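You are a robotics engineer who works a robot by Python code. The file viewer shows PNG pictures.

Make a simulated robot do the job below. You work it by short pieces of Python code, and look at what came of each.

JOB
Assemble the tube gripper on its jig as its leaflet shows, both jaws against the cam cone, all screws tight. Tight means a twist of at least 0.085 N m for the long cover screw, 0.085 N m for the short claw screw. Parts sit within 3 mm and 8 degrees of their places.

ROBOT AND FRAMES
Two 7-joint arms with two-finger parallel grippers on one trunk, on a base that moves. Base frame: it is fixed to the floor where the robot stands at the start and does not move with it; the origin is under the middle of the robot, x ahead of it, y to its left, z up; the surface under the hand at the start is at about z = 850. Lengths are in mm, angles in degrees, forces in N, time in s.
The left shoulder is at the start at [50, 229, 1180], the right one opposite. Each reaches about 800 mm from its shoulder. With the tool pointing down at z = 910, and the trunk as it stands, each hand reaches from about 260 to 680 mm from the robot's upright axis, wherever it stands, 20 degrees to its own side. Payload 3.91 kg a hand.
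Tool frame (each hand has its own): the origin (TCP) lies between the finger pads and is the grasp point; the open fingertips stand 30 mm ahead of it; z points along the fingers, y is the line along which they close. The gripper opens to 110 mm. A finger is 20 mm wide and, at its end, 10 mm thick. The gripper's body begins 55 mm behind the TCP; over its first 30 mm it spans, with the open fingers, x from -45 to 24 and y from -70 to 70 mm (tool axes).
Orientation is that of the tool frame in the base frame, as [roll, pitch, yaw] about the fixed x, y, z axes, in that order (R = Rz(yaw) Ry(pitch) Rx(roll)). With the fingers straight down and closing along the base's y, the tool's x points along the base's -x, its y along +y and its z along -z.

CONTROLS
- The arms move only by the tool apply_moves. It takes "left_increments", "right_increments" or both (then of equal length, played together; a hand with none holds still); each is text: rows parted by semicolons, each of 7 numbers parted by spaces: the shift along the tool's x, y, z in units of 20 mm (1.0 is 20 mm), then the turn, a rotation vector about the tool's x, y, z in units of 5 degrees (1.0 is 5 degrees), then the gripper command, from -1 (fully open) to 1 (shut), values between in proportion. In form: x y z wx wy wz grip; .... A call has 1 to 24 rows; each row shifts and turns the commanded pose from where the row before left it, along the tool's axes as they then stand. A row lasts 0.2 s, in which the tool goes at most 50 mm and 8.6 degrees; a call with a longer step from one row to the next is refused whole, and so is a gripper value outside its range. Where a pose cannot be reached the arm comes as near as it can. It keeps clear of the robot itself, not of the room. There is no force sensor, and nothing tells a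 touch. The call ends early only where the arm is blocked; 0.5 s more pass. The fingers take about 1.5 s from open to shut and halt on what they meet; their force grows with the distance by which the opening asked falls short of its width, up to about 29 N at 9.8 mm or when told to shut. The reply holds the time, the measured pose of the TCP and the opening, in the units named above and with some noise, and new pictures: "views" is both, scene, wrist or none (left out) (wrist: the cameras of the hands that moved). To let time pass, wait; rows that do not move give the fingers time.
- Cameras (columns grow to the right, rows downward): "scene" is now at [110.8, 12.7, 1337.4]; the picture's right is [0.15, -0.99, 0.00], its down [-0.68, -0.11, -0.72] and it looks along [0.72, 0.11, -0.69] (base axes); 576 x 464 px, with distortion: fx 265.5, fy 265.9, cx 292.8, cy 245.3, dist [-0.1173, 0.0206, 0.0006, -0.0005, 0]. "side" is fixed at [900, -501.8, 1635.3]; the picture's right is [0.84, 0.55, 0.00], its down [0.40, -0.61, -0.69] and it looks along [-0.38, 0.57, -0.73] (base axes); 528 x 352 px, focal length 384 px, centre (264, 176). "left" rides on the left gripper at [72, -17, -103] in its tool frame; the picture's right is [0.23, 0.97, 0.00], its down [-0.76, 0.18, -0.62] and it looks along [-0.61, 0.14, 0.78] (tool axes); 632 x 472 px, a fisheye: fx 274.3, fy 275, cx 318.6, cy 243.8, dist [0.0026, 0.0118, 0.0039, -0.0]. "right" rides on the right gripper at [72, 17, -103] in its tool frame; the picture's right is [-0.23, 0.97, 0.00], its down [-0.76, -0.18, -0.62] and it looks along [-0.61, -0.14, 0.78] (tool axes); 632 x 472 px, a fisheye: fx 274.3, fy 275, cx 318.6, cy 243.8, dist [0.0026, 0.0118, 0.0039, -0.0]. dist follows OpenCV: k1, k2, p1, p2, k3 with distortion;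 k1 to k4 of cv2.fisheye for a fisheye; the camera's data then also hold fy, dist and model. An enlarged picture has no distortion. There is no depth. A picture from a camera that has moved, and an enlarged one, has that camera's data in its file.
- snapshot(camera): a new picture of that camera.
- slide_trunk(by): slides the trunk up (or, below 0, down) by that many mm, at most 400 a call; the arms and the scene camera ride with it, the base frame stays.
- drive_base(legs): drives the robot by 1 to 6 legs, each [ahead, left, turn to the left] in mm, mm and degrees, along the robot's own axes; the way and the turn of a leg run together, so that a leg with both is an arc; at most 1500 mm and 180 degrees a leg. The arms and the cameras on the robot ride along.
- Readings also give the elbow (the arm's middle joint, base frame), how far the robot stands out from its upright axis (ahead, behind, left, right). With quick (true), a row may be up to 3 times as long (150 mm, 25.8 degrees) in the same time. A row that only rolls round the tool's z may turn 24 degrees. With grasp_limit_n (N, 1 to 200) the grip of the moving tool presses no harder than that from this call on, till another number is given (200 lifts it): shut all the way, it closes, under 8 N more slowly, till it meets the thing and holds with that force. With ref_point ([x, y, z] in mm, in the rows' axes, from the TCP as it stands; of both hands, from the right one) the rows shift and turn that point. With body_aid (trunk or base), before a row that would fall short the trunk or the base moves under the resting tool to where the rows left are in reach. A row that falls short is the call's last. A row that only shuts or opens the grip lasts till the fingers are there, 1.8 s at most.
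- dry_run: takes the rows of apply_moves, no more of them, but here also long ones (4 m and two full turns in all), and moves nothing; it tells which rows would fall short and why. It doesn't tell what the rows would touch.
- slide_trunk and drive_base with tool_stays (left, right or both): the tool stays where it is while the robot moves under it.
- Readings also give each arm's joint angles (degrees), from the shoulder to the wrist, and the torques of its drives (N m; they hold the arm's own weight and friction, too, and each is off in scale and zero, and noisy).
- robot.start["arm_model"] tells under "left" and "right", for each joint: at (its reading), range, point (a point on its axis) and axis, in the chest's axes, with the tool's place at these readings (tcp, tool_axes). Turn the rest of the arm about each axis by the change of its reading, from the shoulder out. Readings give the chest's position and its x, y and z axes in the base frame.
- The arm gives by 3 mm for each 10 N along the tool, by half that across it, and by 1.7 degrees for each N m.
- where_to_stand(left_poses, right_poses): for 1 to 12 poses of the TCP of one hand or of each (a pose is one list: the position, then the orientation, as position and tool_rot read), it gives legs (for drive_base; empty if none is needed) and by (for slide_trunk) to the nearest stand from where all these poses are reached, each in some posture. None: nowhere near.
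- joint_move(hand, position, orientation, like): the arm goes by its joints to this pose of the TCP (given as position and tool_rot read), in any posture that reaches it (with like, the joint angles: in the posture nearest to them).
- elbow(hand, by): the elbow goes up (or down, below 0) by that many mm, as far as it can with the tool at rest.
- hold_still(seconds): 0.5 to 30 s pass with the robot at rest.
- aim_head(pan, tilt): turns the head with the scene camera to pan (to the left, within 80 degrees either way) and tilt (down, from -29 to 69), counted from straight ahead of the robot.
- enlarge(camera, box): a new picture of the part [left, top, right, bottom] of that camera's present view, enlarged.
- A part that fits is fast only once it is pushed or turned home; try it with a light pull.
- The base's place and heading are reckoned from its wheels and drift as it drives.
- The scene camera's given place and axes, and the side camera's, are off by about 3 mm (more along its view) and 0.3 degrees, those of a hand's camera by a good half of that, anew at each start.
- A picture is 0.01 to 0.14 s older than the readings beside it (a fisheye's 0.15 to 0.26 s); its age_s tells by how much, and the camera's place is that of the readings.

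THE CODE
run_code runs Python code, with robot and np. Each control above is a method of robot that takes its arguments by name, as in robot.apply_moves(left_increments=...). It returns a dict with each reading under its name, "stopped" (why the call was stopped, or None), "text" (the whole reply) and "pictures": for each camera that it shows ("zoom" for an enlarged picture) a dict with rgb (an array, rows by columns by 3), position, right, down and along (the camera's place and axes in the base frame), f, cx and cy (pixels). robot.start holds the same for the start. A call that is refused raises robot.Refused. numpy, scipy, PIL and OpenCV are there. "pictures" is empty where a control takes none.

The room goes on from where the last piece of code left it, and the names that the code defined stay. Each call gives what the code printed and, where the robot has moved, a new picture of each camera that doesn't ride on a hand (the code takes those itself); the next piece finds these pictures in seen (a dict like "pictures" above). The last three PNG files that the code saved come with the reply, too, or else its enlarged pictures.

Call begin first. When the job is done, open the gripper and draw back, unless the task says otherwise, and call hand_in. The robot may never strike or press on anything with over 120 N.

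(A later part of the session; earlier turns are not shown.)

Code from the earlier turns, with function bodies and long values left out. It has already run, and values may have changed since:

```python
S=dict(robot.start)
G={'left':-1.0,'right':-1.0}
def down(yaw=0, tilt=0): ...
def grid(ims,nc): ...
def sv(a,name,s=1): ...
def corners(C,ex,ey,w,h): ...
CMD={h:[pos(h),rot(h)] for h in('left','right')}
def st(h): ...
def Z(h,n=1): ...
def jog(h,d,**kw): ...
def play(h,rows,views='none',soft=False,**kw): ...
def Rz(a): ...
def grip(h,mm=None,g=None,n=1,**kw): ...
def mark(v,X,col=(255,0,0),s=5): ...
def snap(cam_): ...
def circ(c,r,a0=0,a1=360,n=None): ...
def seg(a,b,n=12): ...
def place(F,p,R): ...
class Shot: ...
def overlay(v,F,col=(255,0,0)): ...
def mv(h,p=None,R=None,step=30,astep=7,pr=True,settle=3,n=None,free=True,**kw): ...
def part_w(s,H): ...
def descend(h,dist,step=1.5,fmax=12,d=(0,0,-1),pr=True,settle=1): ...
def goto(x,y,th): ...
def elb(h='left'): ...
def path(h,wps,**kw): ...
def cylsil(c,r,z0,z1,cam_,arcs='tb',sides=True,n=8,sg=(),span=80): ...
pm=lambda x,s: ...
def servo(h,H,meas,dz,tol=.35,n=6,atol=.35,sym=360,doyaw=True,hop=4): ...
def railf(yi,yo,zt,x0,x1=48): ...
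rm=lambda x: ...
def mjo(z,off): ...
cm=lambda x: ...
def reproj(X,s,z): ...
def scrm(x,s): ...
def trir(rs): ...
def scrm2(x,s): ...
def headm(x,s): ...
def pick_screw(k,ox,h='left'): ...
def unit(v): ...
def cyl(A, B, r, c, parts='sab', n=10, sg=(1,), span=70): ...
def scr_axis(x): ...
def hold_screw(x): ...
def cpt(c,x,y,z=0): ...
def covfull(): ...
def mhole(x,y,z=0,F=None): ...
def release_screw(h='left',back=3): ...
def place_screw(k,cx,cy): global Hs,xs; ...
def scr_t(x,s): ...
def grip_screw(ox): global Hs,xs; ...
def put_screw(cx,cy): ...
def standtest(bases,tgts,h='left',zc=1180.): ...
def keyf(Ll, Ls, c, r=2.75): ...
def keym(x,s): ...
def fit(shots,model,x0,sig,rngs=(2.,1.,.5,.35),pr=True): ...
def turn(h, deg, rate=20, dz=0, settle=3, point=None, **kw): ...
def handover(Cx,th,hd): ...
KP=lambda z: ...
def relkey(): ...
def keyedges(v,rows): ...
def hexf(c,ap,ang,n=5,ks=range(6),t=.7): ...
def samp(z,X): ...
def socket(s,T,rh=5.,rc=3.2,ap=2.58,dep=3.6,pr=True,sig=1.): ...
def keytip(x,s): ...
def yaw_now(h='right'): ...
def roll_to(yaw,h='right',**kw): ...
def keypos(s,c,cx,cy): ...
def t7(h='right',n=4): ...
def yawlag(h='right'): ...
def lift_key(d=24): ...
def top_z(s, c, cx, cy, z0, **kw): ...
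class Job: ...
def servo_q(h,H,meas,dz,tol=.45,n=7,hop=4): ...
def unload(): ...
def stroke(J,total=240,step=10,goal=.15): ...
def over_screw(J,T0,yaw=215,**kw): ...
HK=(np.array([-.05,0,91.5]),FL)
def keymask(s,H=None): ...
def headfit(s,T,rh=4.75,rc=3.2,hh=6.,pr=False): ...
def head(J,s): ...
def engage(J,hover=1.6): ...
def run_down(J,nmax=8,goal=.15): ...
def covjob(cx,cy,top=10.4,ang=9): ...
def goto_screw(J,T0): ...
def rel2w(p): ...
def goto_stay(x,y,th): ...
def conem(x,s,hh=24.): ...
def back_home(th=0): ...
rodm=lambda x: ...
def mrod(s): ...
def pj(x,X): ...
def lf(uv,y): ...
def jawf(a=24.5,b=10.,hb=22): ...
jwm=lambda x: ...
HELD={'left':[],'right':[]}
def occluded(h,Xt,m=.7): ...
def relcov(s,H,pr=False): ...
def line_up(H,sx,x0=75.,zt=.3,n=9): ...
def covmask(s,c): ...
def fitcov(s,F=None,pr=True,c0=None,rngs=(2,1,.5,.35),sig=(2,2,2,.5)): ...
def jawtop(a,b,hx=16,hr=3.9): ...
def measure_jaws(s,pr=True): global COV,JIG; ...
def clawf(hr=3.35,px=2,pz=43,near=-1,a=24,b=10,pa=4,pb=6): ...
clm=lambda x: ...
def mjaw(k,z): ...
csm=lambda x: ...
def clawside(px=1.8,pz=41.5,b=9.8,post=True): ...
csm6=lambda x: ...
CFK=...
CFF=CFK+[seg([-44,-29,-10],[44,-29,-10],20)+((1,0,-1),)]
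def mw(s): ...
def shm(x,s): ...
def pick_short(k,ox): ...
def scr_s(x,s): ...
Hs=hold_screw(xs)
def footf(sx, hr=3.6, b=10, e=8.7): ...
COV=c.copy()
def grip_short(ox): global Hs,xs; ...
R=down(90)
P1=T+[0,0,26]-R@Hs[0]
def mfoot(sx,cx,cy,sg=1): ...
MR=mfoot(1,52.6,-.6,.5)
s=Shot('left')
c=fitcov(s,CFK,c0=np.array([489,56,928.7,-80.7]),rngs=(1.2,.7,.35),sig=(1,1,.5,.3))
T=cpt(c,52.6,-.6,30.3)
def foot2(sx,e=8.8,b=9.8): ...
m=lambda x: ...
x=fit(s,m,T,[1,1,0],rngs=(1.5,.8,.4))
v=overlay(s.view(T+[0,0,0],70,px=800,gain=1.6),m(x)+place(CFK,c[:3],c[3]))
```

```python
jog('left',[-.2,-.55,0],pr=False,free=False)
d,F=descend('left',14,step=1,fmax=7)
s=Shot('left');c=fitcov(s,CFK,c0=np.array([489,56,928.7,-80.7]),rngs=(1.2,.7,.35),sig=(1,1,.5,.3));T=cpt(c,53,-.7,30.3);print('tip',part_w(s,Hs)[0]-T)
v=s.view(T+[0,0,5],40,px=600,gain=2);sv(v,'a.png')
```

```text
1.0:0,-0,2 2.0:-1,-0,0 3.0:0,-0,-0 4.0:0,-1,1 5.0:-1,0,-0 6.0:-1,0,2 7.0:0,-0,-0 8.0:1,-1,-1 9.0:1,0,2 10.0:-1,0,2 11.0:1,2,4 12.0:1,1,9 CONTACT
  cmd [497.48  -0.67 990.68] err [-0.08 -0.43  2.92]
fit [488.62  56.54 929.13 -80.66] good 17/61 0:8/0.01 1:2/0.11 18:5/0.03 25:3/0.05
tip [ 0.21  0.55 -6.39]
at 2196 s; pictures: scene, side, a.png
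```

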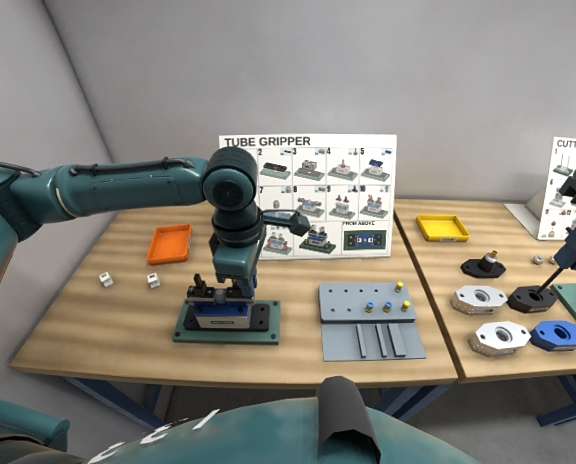

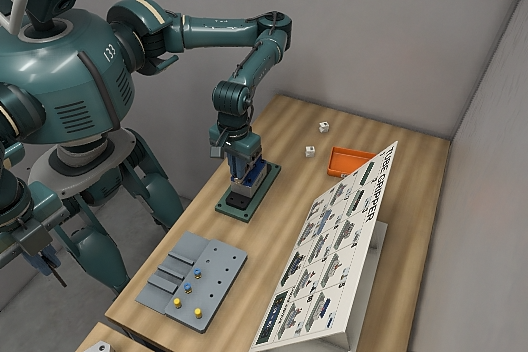

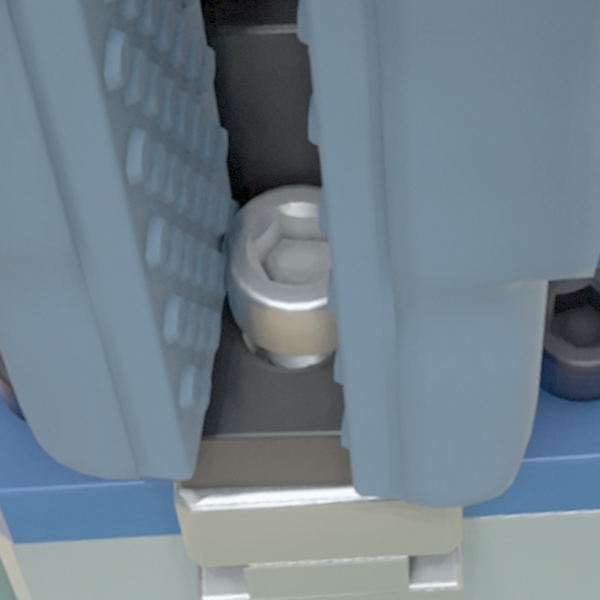

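```python
jog('left',[0,0,2.5],free=False,pr=False);grip('left',20,n=1);HELD['left']=[]
jog('left',[0,-4,20],step=7,free=False,pr=False,settle=0);jog('left',[0,0,60],pr=False,settle=0)
grip('left',70,n=0)
mv('left',[500,55,1060],down(9),settle=4)
s=Shot('left');c=fitcov(s,CFF,rngs=(1.8,1,.6,.35));vs=[]
for cx in(-51,52):
    T=cpt(c,cx,0,30.3);x=fit(s,shm,[*(T+[0,0,11]),4.85],[1.5,1.5,0,.1],rngs=(2,1,.6,.35));print((x[:3]-c[:3])@Rz(c[3]))
    vs.append(overlay(s.view(T+[0,0,5],30,px=400,gain=1.6),shm(x,s))['rgb'])
sv(grid(vs,2),'a.png');sv(s.view(cpt(c,0,0,30),160,px=800,gain=1.4),'b.png')
```

```text
left [ 500.8   53.8 1060.5] [-179.9    0.1 -170.9] err [ 0.8 -1.2  0.5] [-0.08 -0.11  0.1 ] gap 70.1 q [92.1, 50.1, -79.1, 119.1, 97.2, -100.1, 79.0]
fit [490.07  55.33 929.26 -80.66] good 113/134 
fit [482.05 104.12 970.56   4.96] good 56/74 0:26/0.09 1:8/0.04 2:8/0.02 3:14/0.01 4:13/0.07
[-49.45   0.01  41.3 ]
fit [497.6    4.87 970.56   4.71] good 50/74 0:30/0.03 1:8/0.23 2:8/0.33 3:14/0.02 4:14/0.20
[51.01 -0.75 41.3 ]
at 2204 s; pictures: scene, side, a.png, b.png
```

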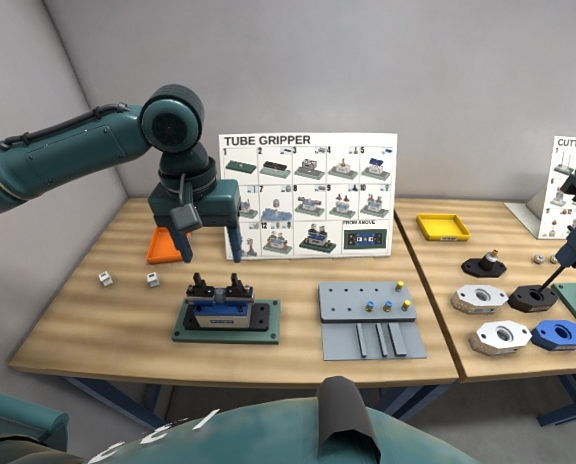

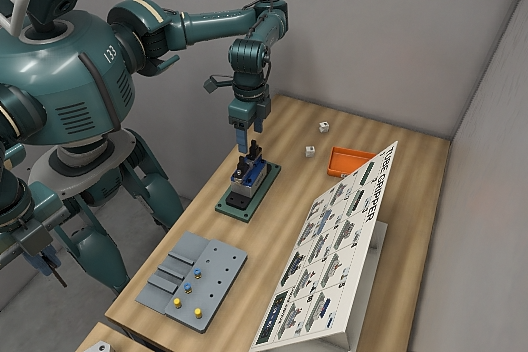

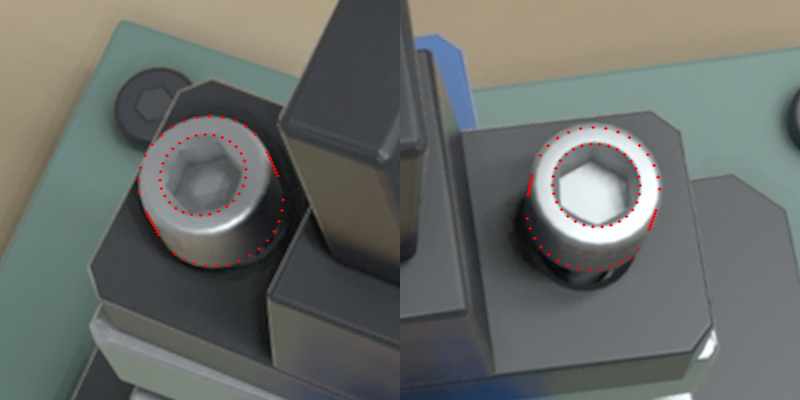

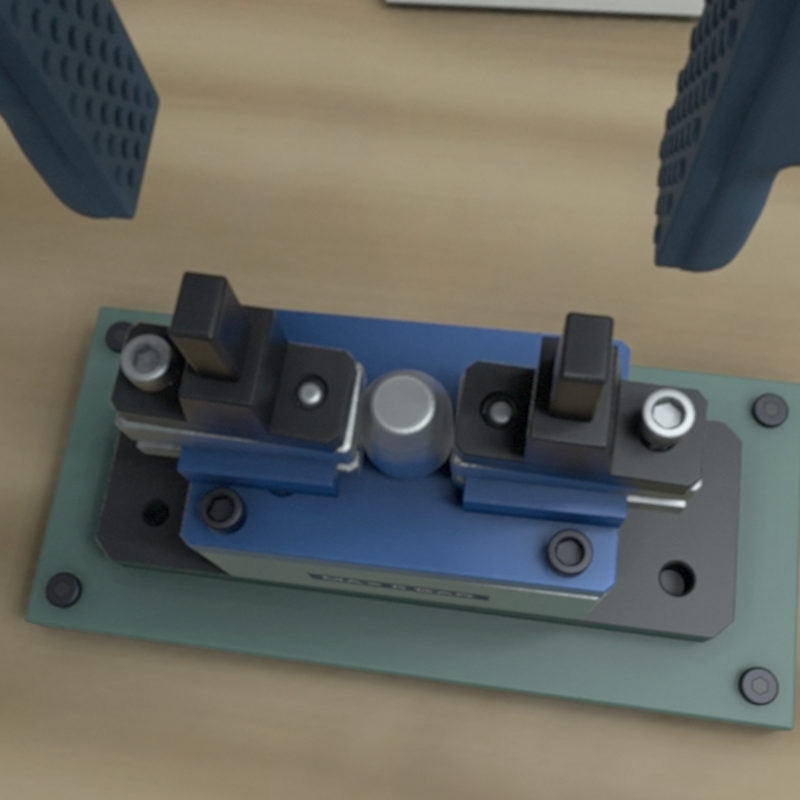

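```python
COV=c.copy()
grip('left',30,n=0)
path('left',[([560,-20,1090],down(-30))],settle=1)
goto(130,-110,10); print(S['robot x, y, heading'],S['stopped']); st('left'); elb(); st('right')
```

```text
left [ 560.6  -21.2 1090. ] [-179.9   -0.2  150. ] err [ 0.6 -1.2 -0. ] [0.01 0.22 0.  ] gap 30.2 q [94.1, 31.2, -77.5, 99.4, 96.0, -103.9, 39.4]
  elbow [439.5, 241.0, 1206.0] wall gap 261
base [134.2, -108.9, 10.2] chest [132.1, -110.0, 1183.1] out [494.0, 295.0, 437.0, 573.0]
[134.2, -108.9, 10.2] None
left [ 552.    73.4 1089.6] [179.9  -0.2 160. ] err [0. 0. 0.] [0. 0. 0.] gap 30.2 q [94.0, 31.3, -77.5, 99.5, 96.0, -103.9, 39.6]
  elbow [388.2, 315.5, 1205.2] wall gap 180
right [ 536.9 -343.5 1152.9] [ 179.9    0.  -170.4] err [0. 0. 0.] [0. 0. 0.] gap 4.4 q [110.2, 67.8, -81.8, 116.1, 109.8, -110.3, 52.6]
at 2208 s; pictures: scene, side
```

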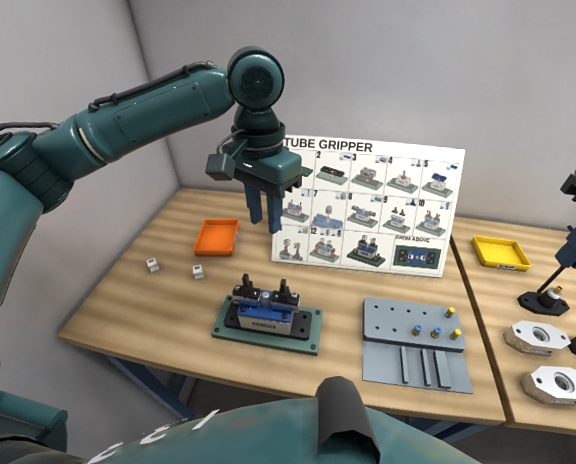

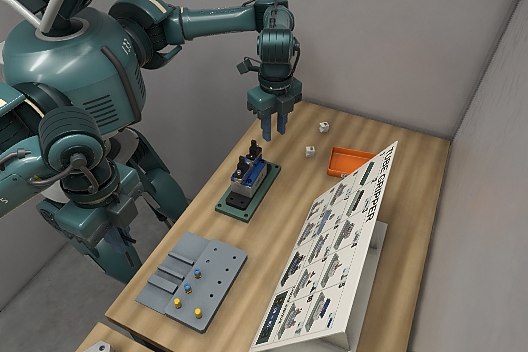

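```python
path('left',[([600,180,1070],down(-30)),([650,310,1060],down(-30))],settle=1)
path('right',[([500,-120,1140],down(10))],settle=3);print(yaw_now(),HK)
s=Shot('right','t');v=s.view([0,0,80],30,px=400,gain=1.6,up=(0,0,-1));mark(v,HK[0]);sv(v,'a.png')
```

```text
left [ 651.1  308.4 1059.4] [180.   -0.1 150. ] err [ 1.1 -1.6 -0.6] [ 0.05  0.09 -0.  ] gap 30.2 q [94.7, 40.2, -84.7, 61.6, 89.2, -99.0, -18.2]
  elbow [354.1, 348.8, 1200.0] wall gap 142
right [ 502.5 -117.3 1139.9] [-179.9   -0.1 -170.1] err [ 1.25  1.35 -0.05] [-0.06  0.04 -0.05] gap 4.4 q [110.0, 29.3, -84.2, 110.3, 112.1, -98.2, 83.3]
  elbow [505.2, -412.2, 1278.2] wall gap 916
9.950021897500974 (array([-0.05,  0.  , 91.5 ]), array([[-1.,  0.,  0.],
       [ 0.,  1.,  0.],
       [ 0.,  0., -1.]]))
at 2214 s; pictures: scene, side, a.png
```

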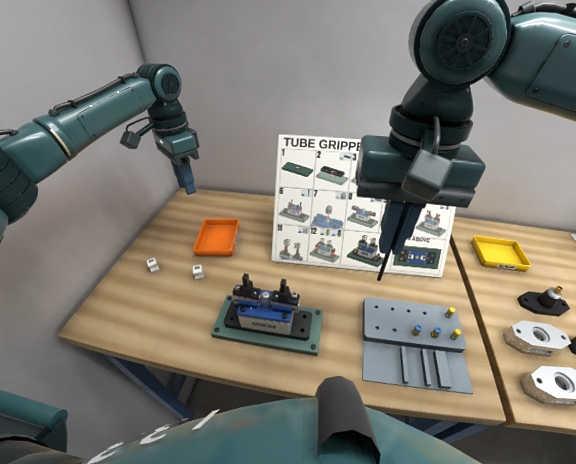

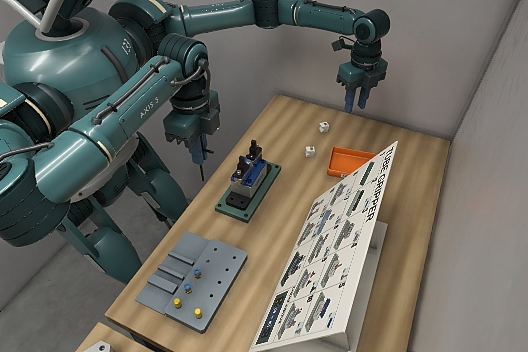

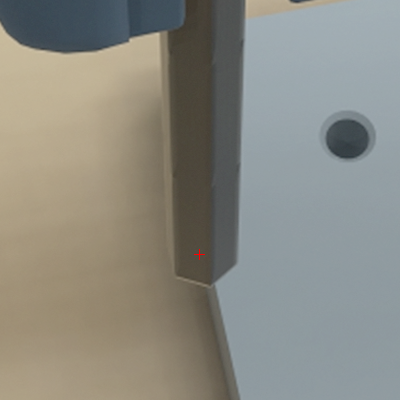

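```python
T=cpt(COV,-50,.4,40)
mv('right',[T[0],T[1]-60,1125],pr=False,settle=0);roll_to(230)
mv('right',[T[0],T[1],1118],settle=4)
s=Shot('right');c=fitcov(s,CFK,rngs=(3,1.5,.7,.35),sig=(3,3,2,.5))
v=overlay(s.view(cpt(c,-10,0,10),150,px=800,gain=1.6),place(CFK,c[:3],c[3]));sv(v,'a.png')
```

```text
right [ 482.1  105.2 1117.4] [180.   0.  50.] err [-0.25  0.47 -0.6 ] [ 0.06 -0.04 -0.  ] gap 4.4 q [102.1, -13.0, -79.8, 71.0, 98.8, -100.8, -134.3]
fit [489.26  55.25 927.63 -80.57] good 122/151
at 2220 s; pictures: scene, side, a.png
```

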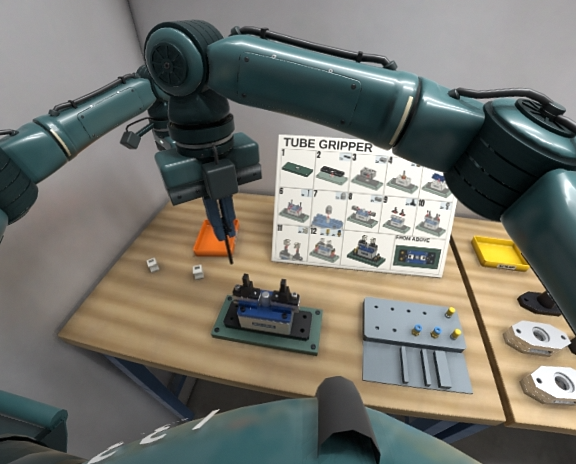

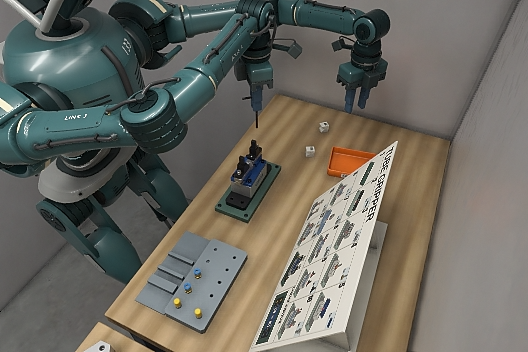

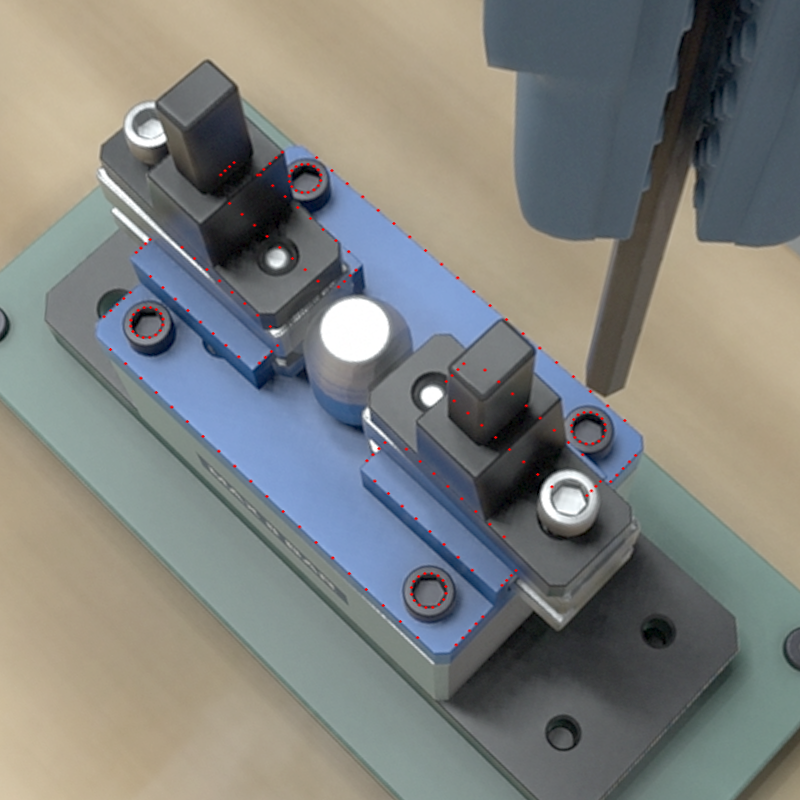

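```python
COV=c.copy()
def clawjob(cx,cy,top=10.):
    J=covjob(cx,cy,top);J.geo=dict(rh=4.85,rc=3.2);J.seat=2.0
    J.meas=lambda s:cpt(fitcov(s,CFK,pr=False,rngs=(2,.8,.35),sig=(2,2,2,.15)),cx,cy,30.3);return J
J5=clawjob(-50.4,.3)
T=cpt(COV,-50.4,.3,40.3);mv('right',T+[0,0,91.5+21],settle=4,step=12)
s=Shot('right');T=J5.meas(s)+[0,0,J5.top];print(fit.good);C,a=socket(s,T,rh=4.85,rc=3.2);print('off',C-T,part_w(s,HK)[0]-C);v1=socket.v
C2=headfit(s,T,pr=True,**J5.geo);print(C2-T)
sv(grid([v1,overlay(s.view(C,22,px=260,gain=1.3),headfit.m)['rgb']],2),'a.png',2)
```

```text
right [ 481.5  105.2 1080.5] [180.   0.  50.] err [0.2  0.19 0.07] [ 0.04 -0.03 -0.  ] gap 4.4 q [98.8, -12.2, -83.2, 73.9, 96.9, -97.1, -133.2]
108
socket [482.17 104.86 968.25] ang 12.0 good 47 score 271/168
off [ 0.2  -0.38  0.  ] [-0.59  0.36 20.83]
fit [482.13 104.88] good 60/70 0:40/0.06 1:8/0.00 2:8/0.19 3:13/0.07
[ 0.16 -0.37  0.  ]
at 2222 s; pictures: scene, side, a.png
```

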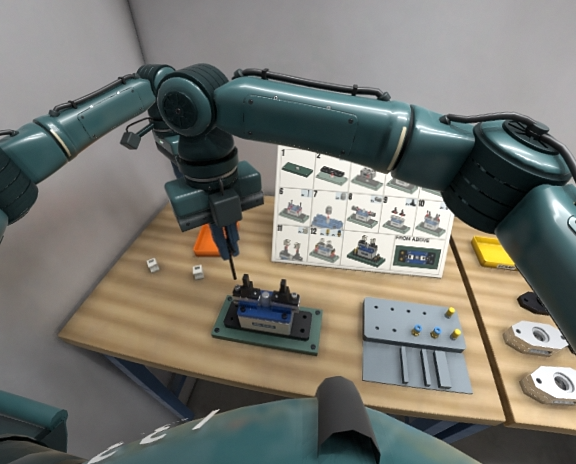

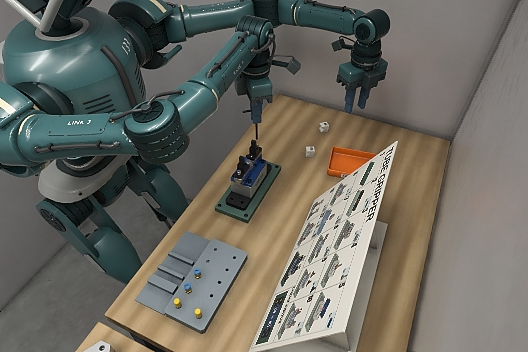

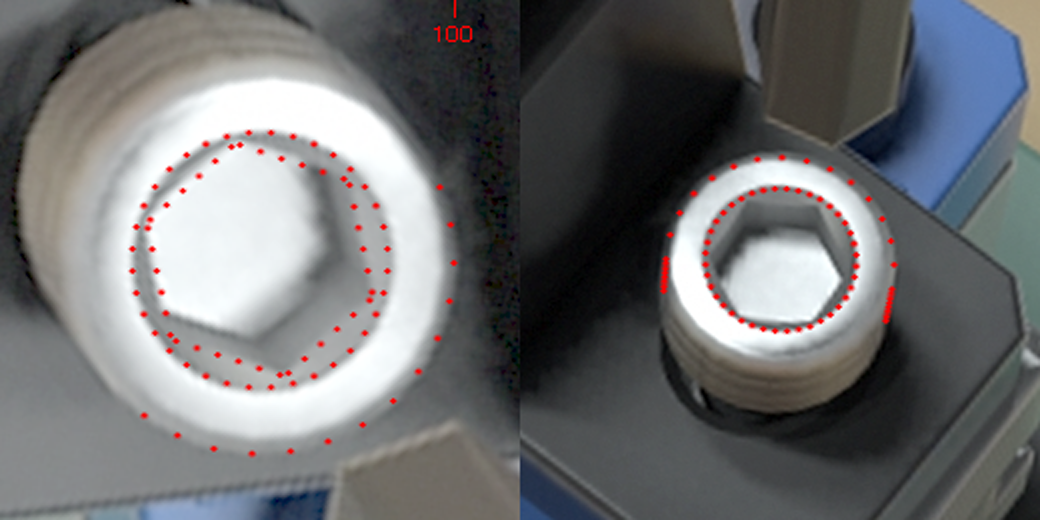

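```python
import time;t_=time.time()
J5.off=C-T;J5.ang=a
print(run_down(J5,nmax=2),J5.top,time.time()-t_);sv(grid([J5.v0,J5.v],2),'a.png',2)
```

```text
socket angle 12.0 expected 12 off [ 0.2 -0.4]
  yaw 252 aim [-0.  -0.2 -0.4] went 8.7 Fz 8 tip-head [ 0.2 -0.5 -4.6] g 34
   turned 240 
 socket angle 13.0 expected 15 off [ 0.2 -0.3]
  yaw 253 aim [ 0.3  0.  -0.1] went 7.7 Fz 5 tip-head [-0.2 -0.2 -4.6] g 37
   turned 480 
   tip [ 0.2 -0.4  4. ]
False 8.042665139345882 177.11193108558655
at 2262 s; pictures: scene, side, a.png
```

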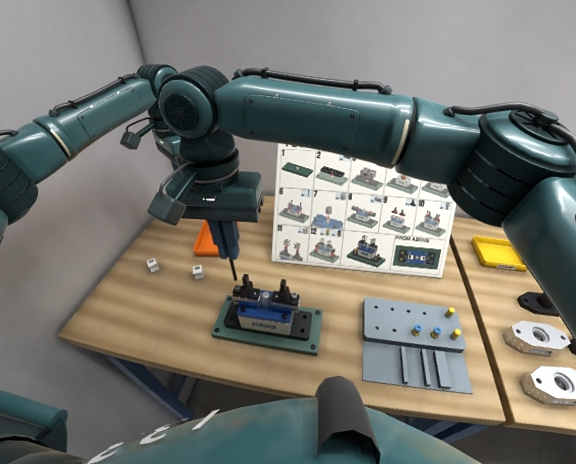

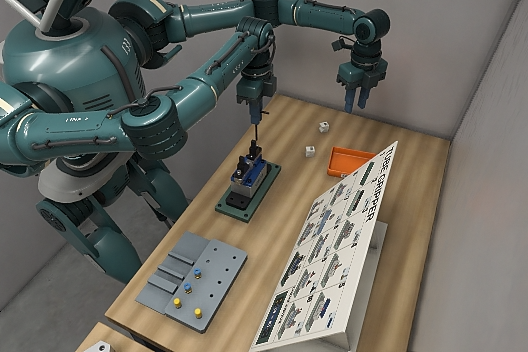

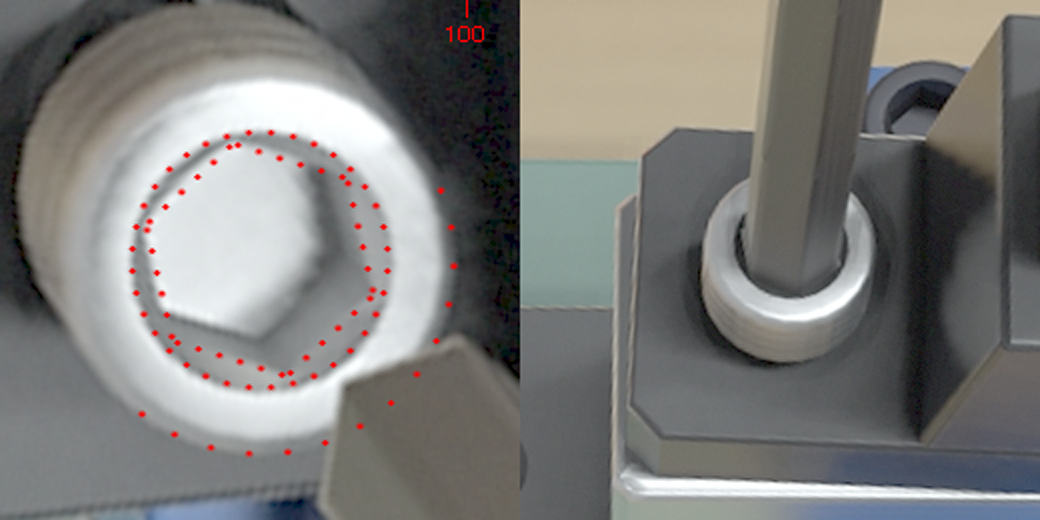

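```python
t_=time.time()
print(run_down(J5,nmax=6),J5.top,time.time()-t_);sv(grid([J5.v0,J5.v],2),'a.png',2)
```

```text
socket angle 16.0 expected 15 off [-0.2 -0.5]
  yaw 256 aim [-0.1 -0.1 -0. ] went 6.7 Fz 5 tip-head [ 0.1 -0.1 -3.9] g 23
   turned 720 
 socket angle 18.0 expected 18 off [ 0.2 -0.8]
  yaw 258 aim [-0.3  0.3  0.4] went 7.7 Fz 8 tip-head [-0.1  0.3 -4. ] g 22
   turned 960 
 socket angle 19.0 expected 21 off [ 0.2 -0.6]
  yaw 259 aim [0.1 0.1 0.9] went 6.7 Fz 5 tip-head [-0.   0.1 -4.1] g 22
   turned 1200 
 socket angle 20.0 expected 21 off [-0.2 -0.9]
  yaw 200 aim [ 0.3  0.2 -0.4] went 7.7 Fz 5 tip-head [ 0.3 -0.4 -4.4] g 30
   turned 1440 
 socket angle 21.0 expected 22 off [-0.6 -0.7]
  yaw 201 aim [-0.1 -0.3  0.6] went 6.7 Fz 6 tip-head [ 0.6 -0.1 -4. ] g 22
   turned 1532.0 20:0.04 40:0.08 44:0.08 48:0.08 52:0.09 56:0.09 60:0.10 64:0.11 68:0.14 72:0.13 76:0.14 80:0.15 84:0.14 88:0.17 hold 0.127 92:0.18 hold 0.153 gap 4.4
   tip [ 0.4 -0.4  1.1]
True 4.917240627457123 655.4130675792694
at 2430 s; pictures: scene, side, a.png
```

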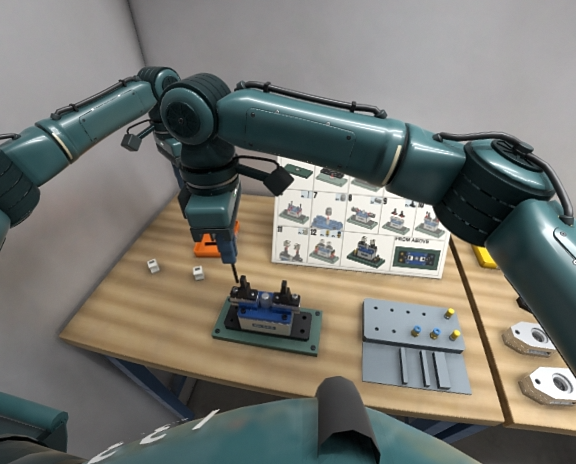

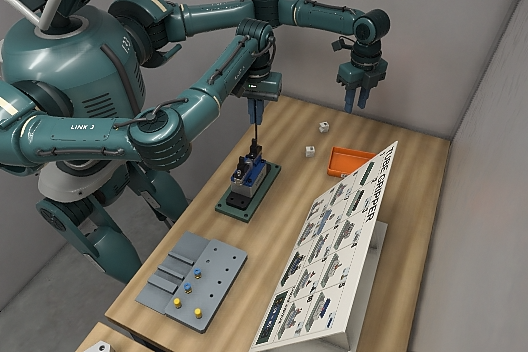

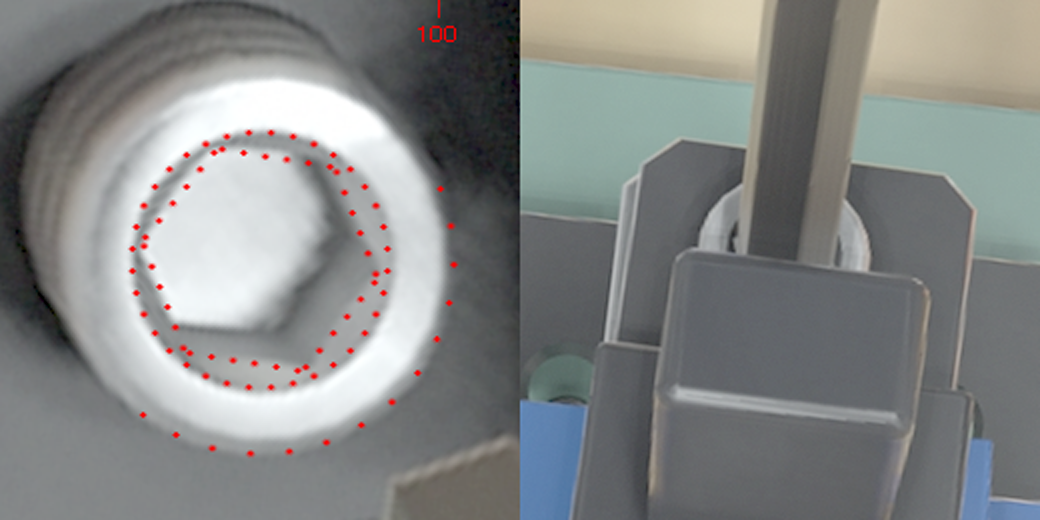

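```python
p=CMD['right'][0];mv('right',[p[0],p[1],1112],pr=False,settle=0,step=15);roll_to(230,settle=0)
T=cpt(COV,52,-.4,40.);mv('right',[T[0],T[1],1112],pr=False,settle=2);mv('right',T+[0,0,91.5+21],settle=4,step=12)
J6=clawjob(52,-.4,9.5)
s=Shot('right');T=J6.meas(s)+[0,0,J6.top];print(fit.good);C,a=socket(s,T,rh=4.85,rc=3.2,sig=2);print('off',C-T,part_w(s,HK)[0]-C);v1=socket.v
C2=headfit(s,C,pr=True,**J6.geo);print(C2-T)
sv(grid([v1,overlay(s.view(C,30,px=260,gain=1.3),headfit.m)['rgb']],2),'a.png',2)
```

```text
right [ 496.2    3.5 1082.4] [-179.8    0.1   49.8] err [-1.18 -0.38  2.27] [ 0.04  0.24 -0.2 ] gap 4.4 q [97.5, 6.9, -81.5, 95.4, 98.5, -98.6, -130.3]
94
socket [497.87   4.21 968.58] ang 7.0 good 46 score 235/158
off [ 0.33 -0.4   0.  ] [-2.08 -0.21 22.41]
fit [497.86   4.19] good 50/70 0:40/0.04 1:8/0.28 2:8/0.33 3:14/0.13
[ 0.32 -0.41  0.  ]
at 2436 s; pictures: scene, side, a.png
```

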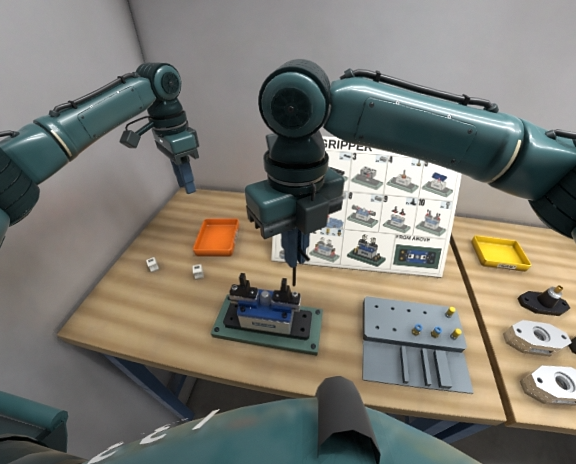

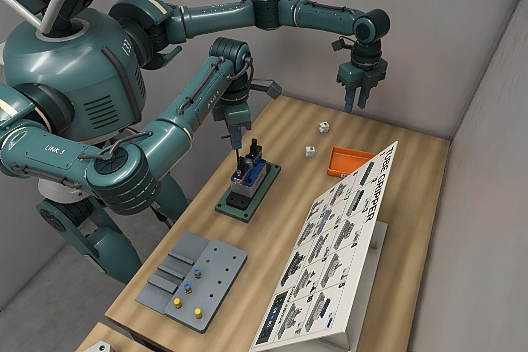

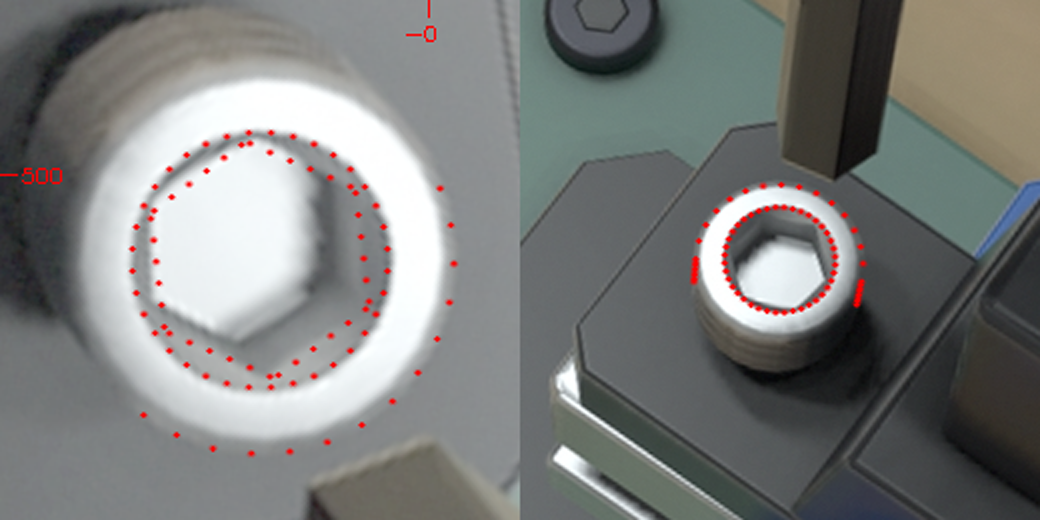

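```python
def headfit(s,T,rh=4.75,rc=3.2,hh=6.,pr=False):
    cp=s.p['position'];s.get(corners(T,[1,0,0],[0,1,0],12,12),minw=40,pad=4);km=keymask(s);cm_=covmask(s,COV);s.mask=lambda X:km(X)|cm_(X)
    m=lambda x:[circ([x[0],x[1],T[2]],rc,n=40)+(1,)]+cylsil(x[:2],rh,T[2]-hh+.5,T[2]-.7,cp,arcs='t',span=88)
    x=fit(s,m,T[:2],[1,1],rngs=(1.2,.6,.3),pr=pr);s.mask=None;headfit.m=m(x);headfit.good=fit.good
    return np.r_[x,T[2]]
t_=time.time();J6.off=C-T;J6.ang=a
print(run_down(J6,nmax=3),J6.top,time.time()-t_);sv(grid([J6.v0,J6.v],2),'a.png',2)
```

```text
socket angle 7.0 expected 7 off [ 0.3 -0.4]
  yaw 247 aim [-0.1 -0.4  0.7] went 4.8 Fz 9 tip-head [ 1.   1.2 -0.5] g 17
  yaw 247 aim [0.3 0.8 0.3] went 4.8 Fz 8 tip-head [ 0.3  0.1 -0.5] g 18
  yaw 247 aim [0.3 0.8 0.3] went 4.8 Fz 8 tip-head [-0.2 -0.2 -0.6] g 20
  yaw 247 aim [-0.1  0.2  0.6] went 3.9 Fz 8 tip-head [ 0.9  0.2 -0.5] g 16
  yaw 247 aim [-0.1  0.2  0.6] went 3.9 Fz 8 tip-head [ 0.7  0.5 -0.8] g 17
  yaw 247 aim [-0.1  0.2 -1.1] went 5.8 Fz 8 tip-head [ 0.9  0.8 -0.4] g 19
Traceback (most recent call last):
  File "code165", line 7, in <module>
    print(run_down(J6,nmax=3),J6.top,time.time()-t_);sv(grid([J6.v0,J6.v],2),'a.png',2)
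          ~~~~~~~~^^^^^^^^^^^
  File "code105", line 36, in run_down
    if not engage(J): raise Exception('key not in')
                      ^^^^^^^^^^^^^^^^^^^^^^^^^^^^^
Exception: key not in
at 2472 s; pictures: scene, side, a.png
```

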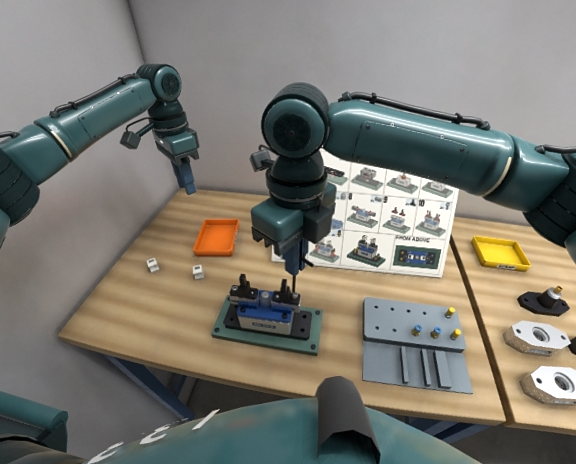

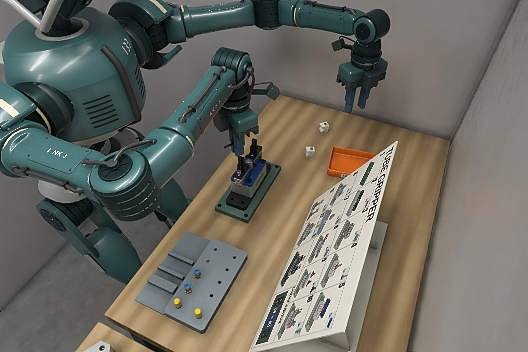

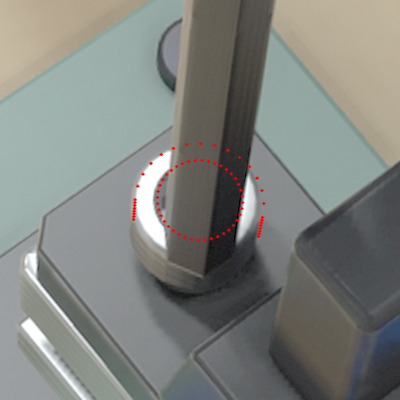

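```python
jog('right',[0,0,20],pr=True,settle=4)
s=Shot('right','t');v=s.view([0,0,85],30,px=500,gain=1.6,up=(0,0,-1));mark(v,HK[0]);overlay(v,keytip([HK[0][0],HK[0][1],91.5,2.85,2.85],s))
v2=s.view([0,0,40],110,px=500,gain=1.6,up=(0,0,-1))
sv(grid([v['rgb'],v2['rgb']],2),'a.png')
```

```text
right [ 498.4    4.8 1083.1] [-180.    -0.2   66.8] err [-0.1   0.37  0.86] [ 0.17 -0.08 -0.2 ] gap 4.4 q [96.7, 6.7, -80.9, 95.0, 97.5, -99.0, -147.7]
at 2474 s; pictures: scene, side, a.png
```

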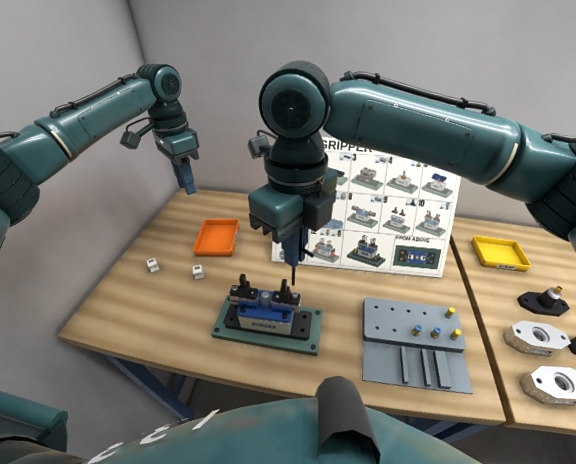

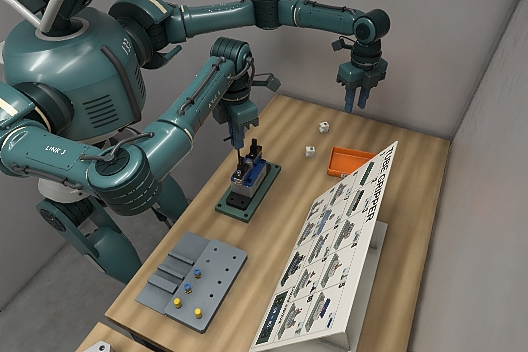

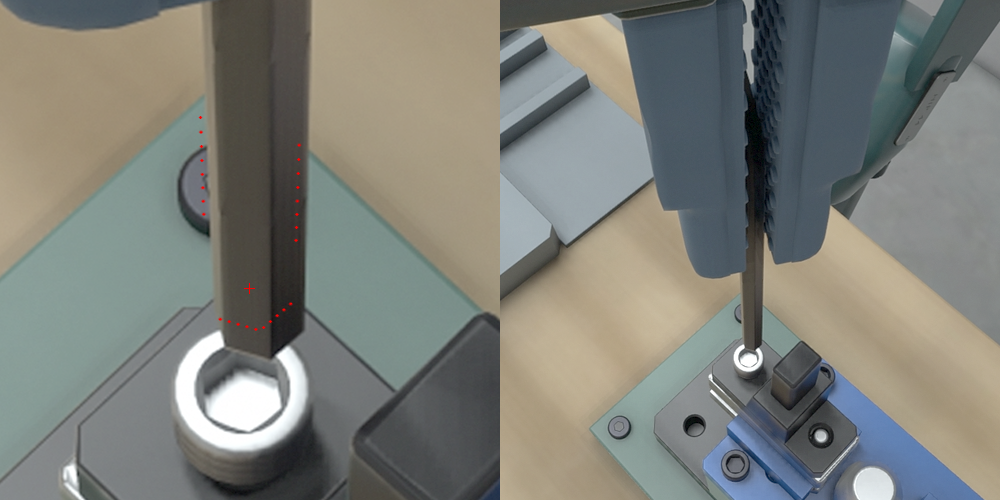

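```python
def keytip2(x,s):
    # x: tip x,y,z, radius, tilt (mm of x per mm of z)
    hx=lambda r,k,z:np.array([x[0]+r*np.cos(k*np.pi/3)+x[4]*(z-x[2]),x[1]+r*np.sin(k*np.pi/3),z]);R=x[3]
    return [seg(hx(R,0,x[2])*.85+hx(R,k,x[2])*.15,hx(R,0,x[2])*.15+hx(R,k,x[2])*.85,6) for k in(1,-1)]+[seg(hx(R,k,x[2]-50),hx(R,k,x[2]-3),16) for k in(2,-1,0)]
def refit_key(x0=None,rngs=(1.5,.8,.4),pr=True):
    s=Shot('right','t');x0=HK[0][0] if x0 is None else x0
    x=fit(s,keytip2,[x0,0,91.5,2.85,x0/85],[2,.3,0,.05,.02],rngs=rngs,pr=pr)
    refit_key.v=overlay(s.view([0,0,82],30,px=400,gain=1.6,up=(0,0,-1)),keytip2(x,s))['rgb'];return x
x=refit_key(1.8);print(x)
sv(refit_key.v,'a.png',2)
```

```text
fit [ 1.99 -0.2  91.5   2.78  0.02] good 39/60 0:6/0.02 1:6/0.02 2:12/0.25 3:16/0.03 4:16/0.06
[ 1.99 -0.2  91.5   2.78  0.02]
at 2474 s; pictures: a.png
```

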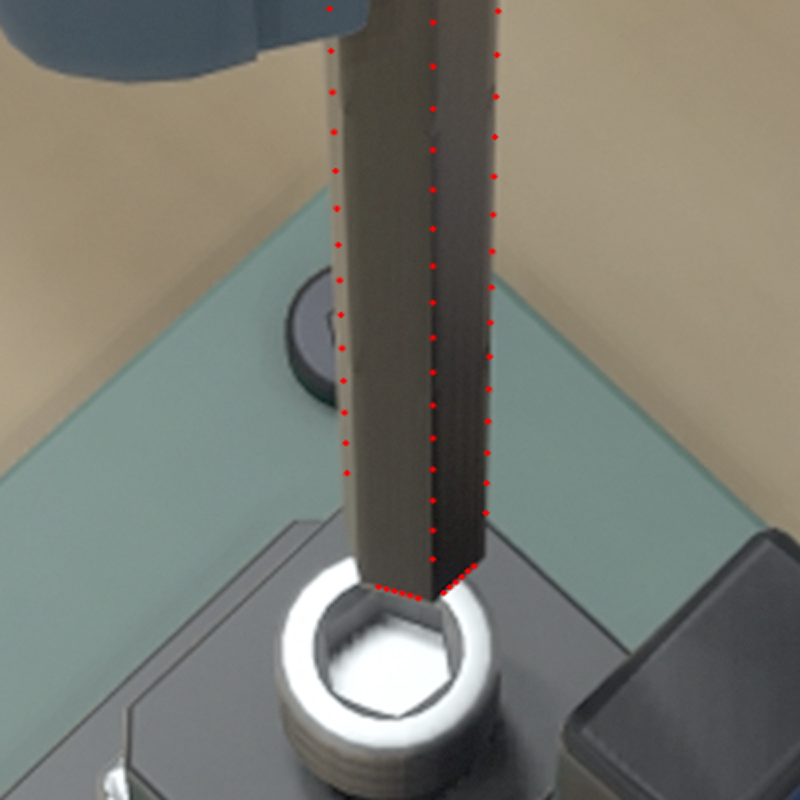

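```python
HK=(np.array([x[0],-.1,91.5]),HK[1])
def turn(h,deg,rate=20,dz=0,settle=3,point=None,**kw):
    p=np.r_[HK[0][:2],0] if (h=='right' and point is None and KEY_IN_RIGHT) else (np.zeros(3) if point is None else np.r_[point[:2],0])
    if np.linalg.norm(p)<.35: p=np.zeros(3)
    else: rate=min(rate,8)
    n=int(np.ceil(abs(deg)/rate));d=p-Rz(deg/n)@p
    return play(h,[[d[0]/20,d[1]/20,dz/n/20,0,0,deg/n/5,G[h]]]*n+Z(h,settle),**kw)
KEY_IN_RIGHT=True
_engage0=engage
def engage(J,hover=1.6):
    global HK
    roll_to(230);x=refit_key(pr=False)
    print(' key tip',x[:2].round(2),fit.good)
    if fit.good>22: HK=(np.array([x[0],-.1,91.5]),HK[1])
    return _engage0(J,hover)
t_=time.time();J6.top=9.5
print(run_down(J6,nmax=2),J6.top,time.time()-t_);sv(grid([J6.v0,J6.v],2),'a.png',2)
```

```text
 key tip [ 1.97 -0.21] 44
 socket angle 8.0 expected 7 off [ 0.3 -0.6]
  yaw 248 aim [ 0.2 -0.2 -0.2] went 7.7 Fz 5 tip-head [-0.1 -0.2 -4.1] g 29
   turned 240 
 key tip [ 2.31 -0.09] 38
 socket angle 13.0 expected 10 off [ 0.1 -0.3]
  yaw 253 aim [-0.3 -0.2 -0.8] went 8.7 Fz 7 tip-head [ 0.6  0.2 -3.8] g 12
   turned 480 
   tip [-0.1 -0.6  4.1]
False 8.21710926413827 176.56108832359314
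at 2524 s; pictures: scene, side, a.png
```

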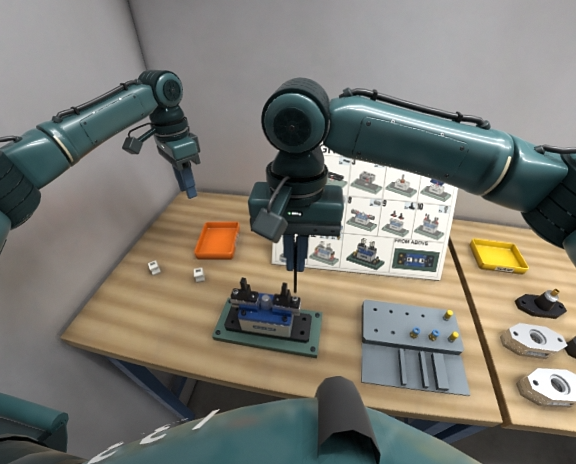

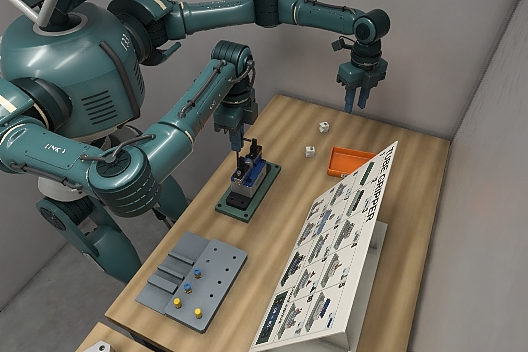

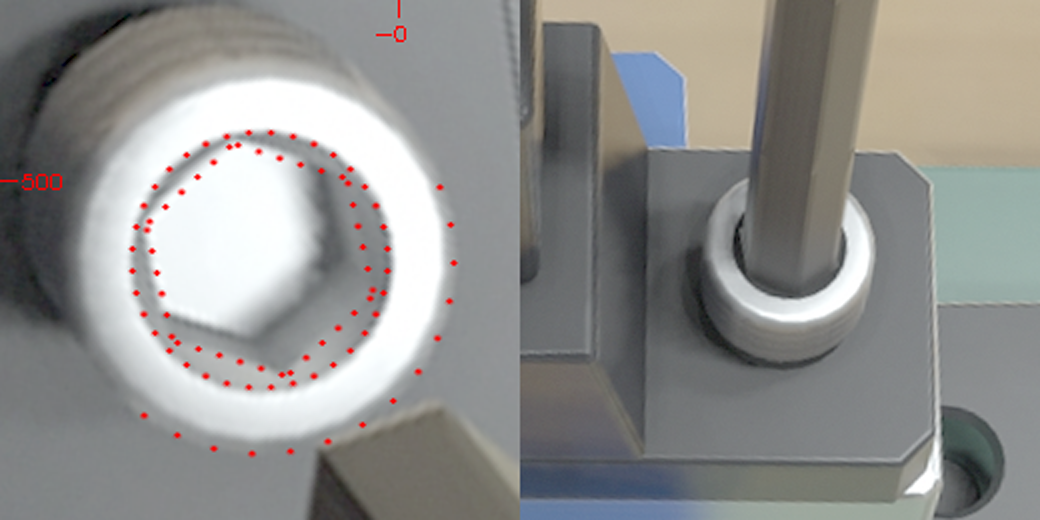

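```python
t_=time.time()
print(run_down(J6,nmax=6),J6.top,time.time()-t_);sv(grid([J6.v0,J6.v],2),'a.png',2)
```

```text
key tip [ 1.84 -0.19] 43
 socket angle 17.0 expected 16 off [ 0.2 -0.7]
  yaw 257 aim [-0.  -0.4  0. ] went 3.9 Fz 5 tip-head [ 0.8  1.  -0.4] g 8
  yaw 257 aim [-0.3 -0.1 -0.7] went 7.7 Fz 5 tip-head [-0.2 -0.2 -4.1] g 23
   turned 720 
 key tip [ 1.3  -0.26] 45
 socket angle 19.0 expected 20 off [ 0.3 -0.9]
  yaw 259 aim [-0.2  0.4  0.1] went 8.7 Fz 6 tip-head [ 0.1 -0.4 -4.1] g 19
   turned 960 
 key tip [ 1.37 -0.22] 45
 socket angle 21.0 expected 21 off [ 0.3 -1. ]
  yaw 201 aim [ 0.2 -0.   0.1] went 8.7 Fz 8 tip-head [-0.2 -0.1 -4.2] g 39
   turned 1200 
 key tip [1.96 0.  ] 40
 socket angle 23.0 expected 24 off [ 0.2 -1.4]
  yaw 203 aim [ 0.3 -0.3 -0.5] went 7.7 Fz 6 tip-head [ 0.6  0.4 -4.1] g 22
   turned 1440 
 key tip [ 1.79 -0.05] 37
 socket angle 25.0 expected 25 off [ 0.5 -2.1]
  yaw 205 aim [ 0.2  0.1 -0.5] went 8.7 Fz 7 tip-head [ 0.2  0.1 -4.1] g 20
   turned 1556.0 50:0.06 60:0.08 64:0.08 68:0.07 72:0.08 76:0.10 80:0.09 84:0.12 88:0.12 92:0.13 96:0.15 100:0.15 104:0.15 108:0.15 112:0.16 116:0.18 hold 0.162 gap 4.4
   tip [ 1.3 -1.5  0.9]
True 4.946324669739426 813.8020792007446
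at 2750 s; pictures: scene, side, a.png
```

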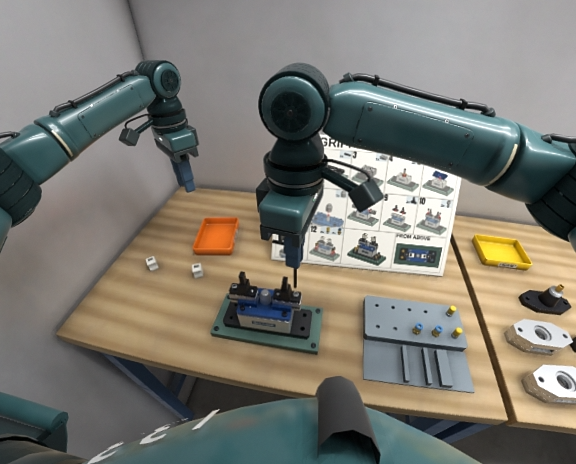

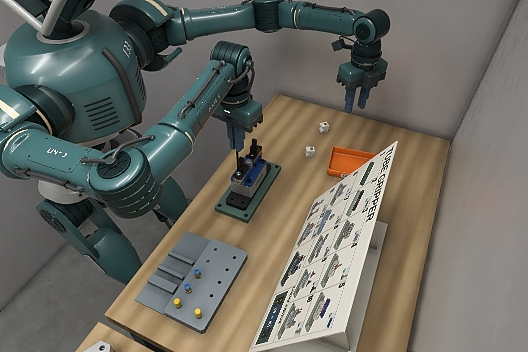

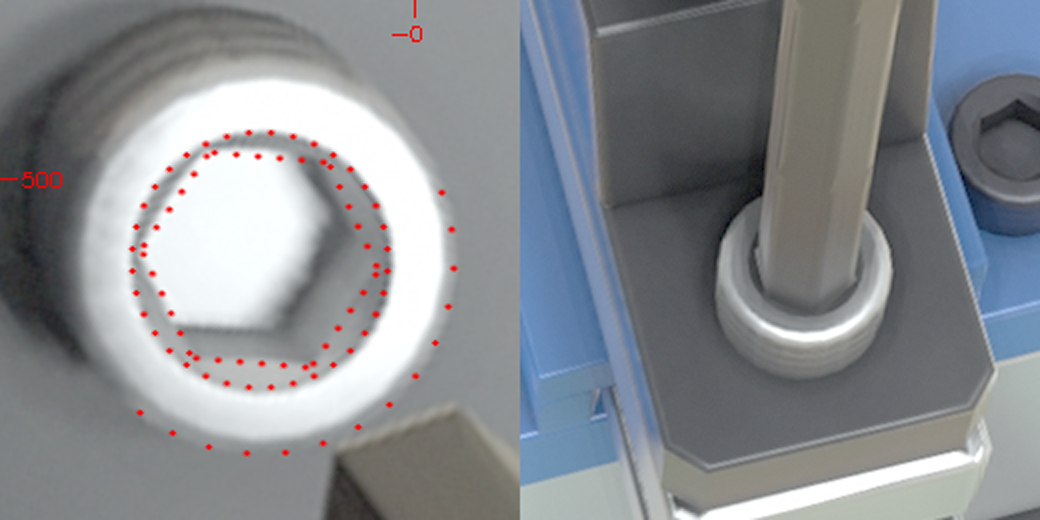

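```python
p=CMD['right'][0];mv('right',[p[0],p[1],1125],pr=False,settle=0,step=15)
mv('right',[500,-120,1140],pr=False,settle=0);roll_to(10,point=np.zeros(3));mv('right',[480,-230,1140],down(10))
p=snap('scene');sv(p['rgb'],'s.png',2)
```

```text
right [ 476.8 -228.7 1142.3] [-180.    0. -170.] err [-3.2  1.3  2.3] [ 0.  0. -0.] gap 4.4 q [117.6, 51.4, -88.0, 125.7, 118.0, -98.8, 76.5]
at 2755 s; pictures: scene, side, s.png
```

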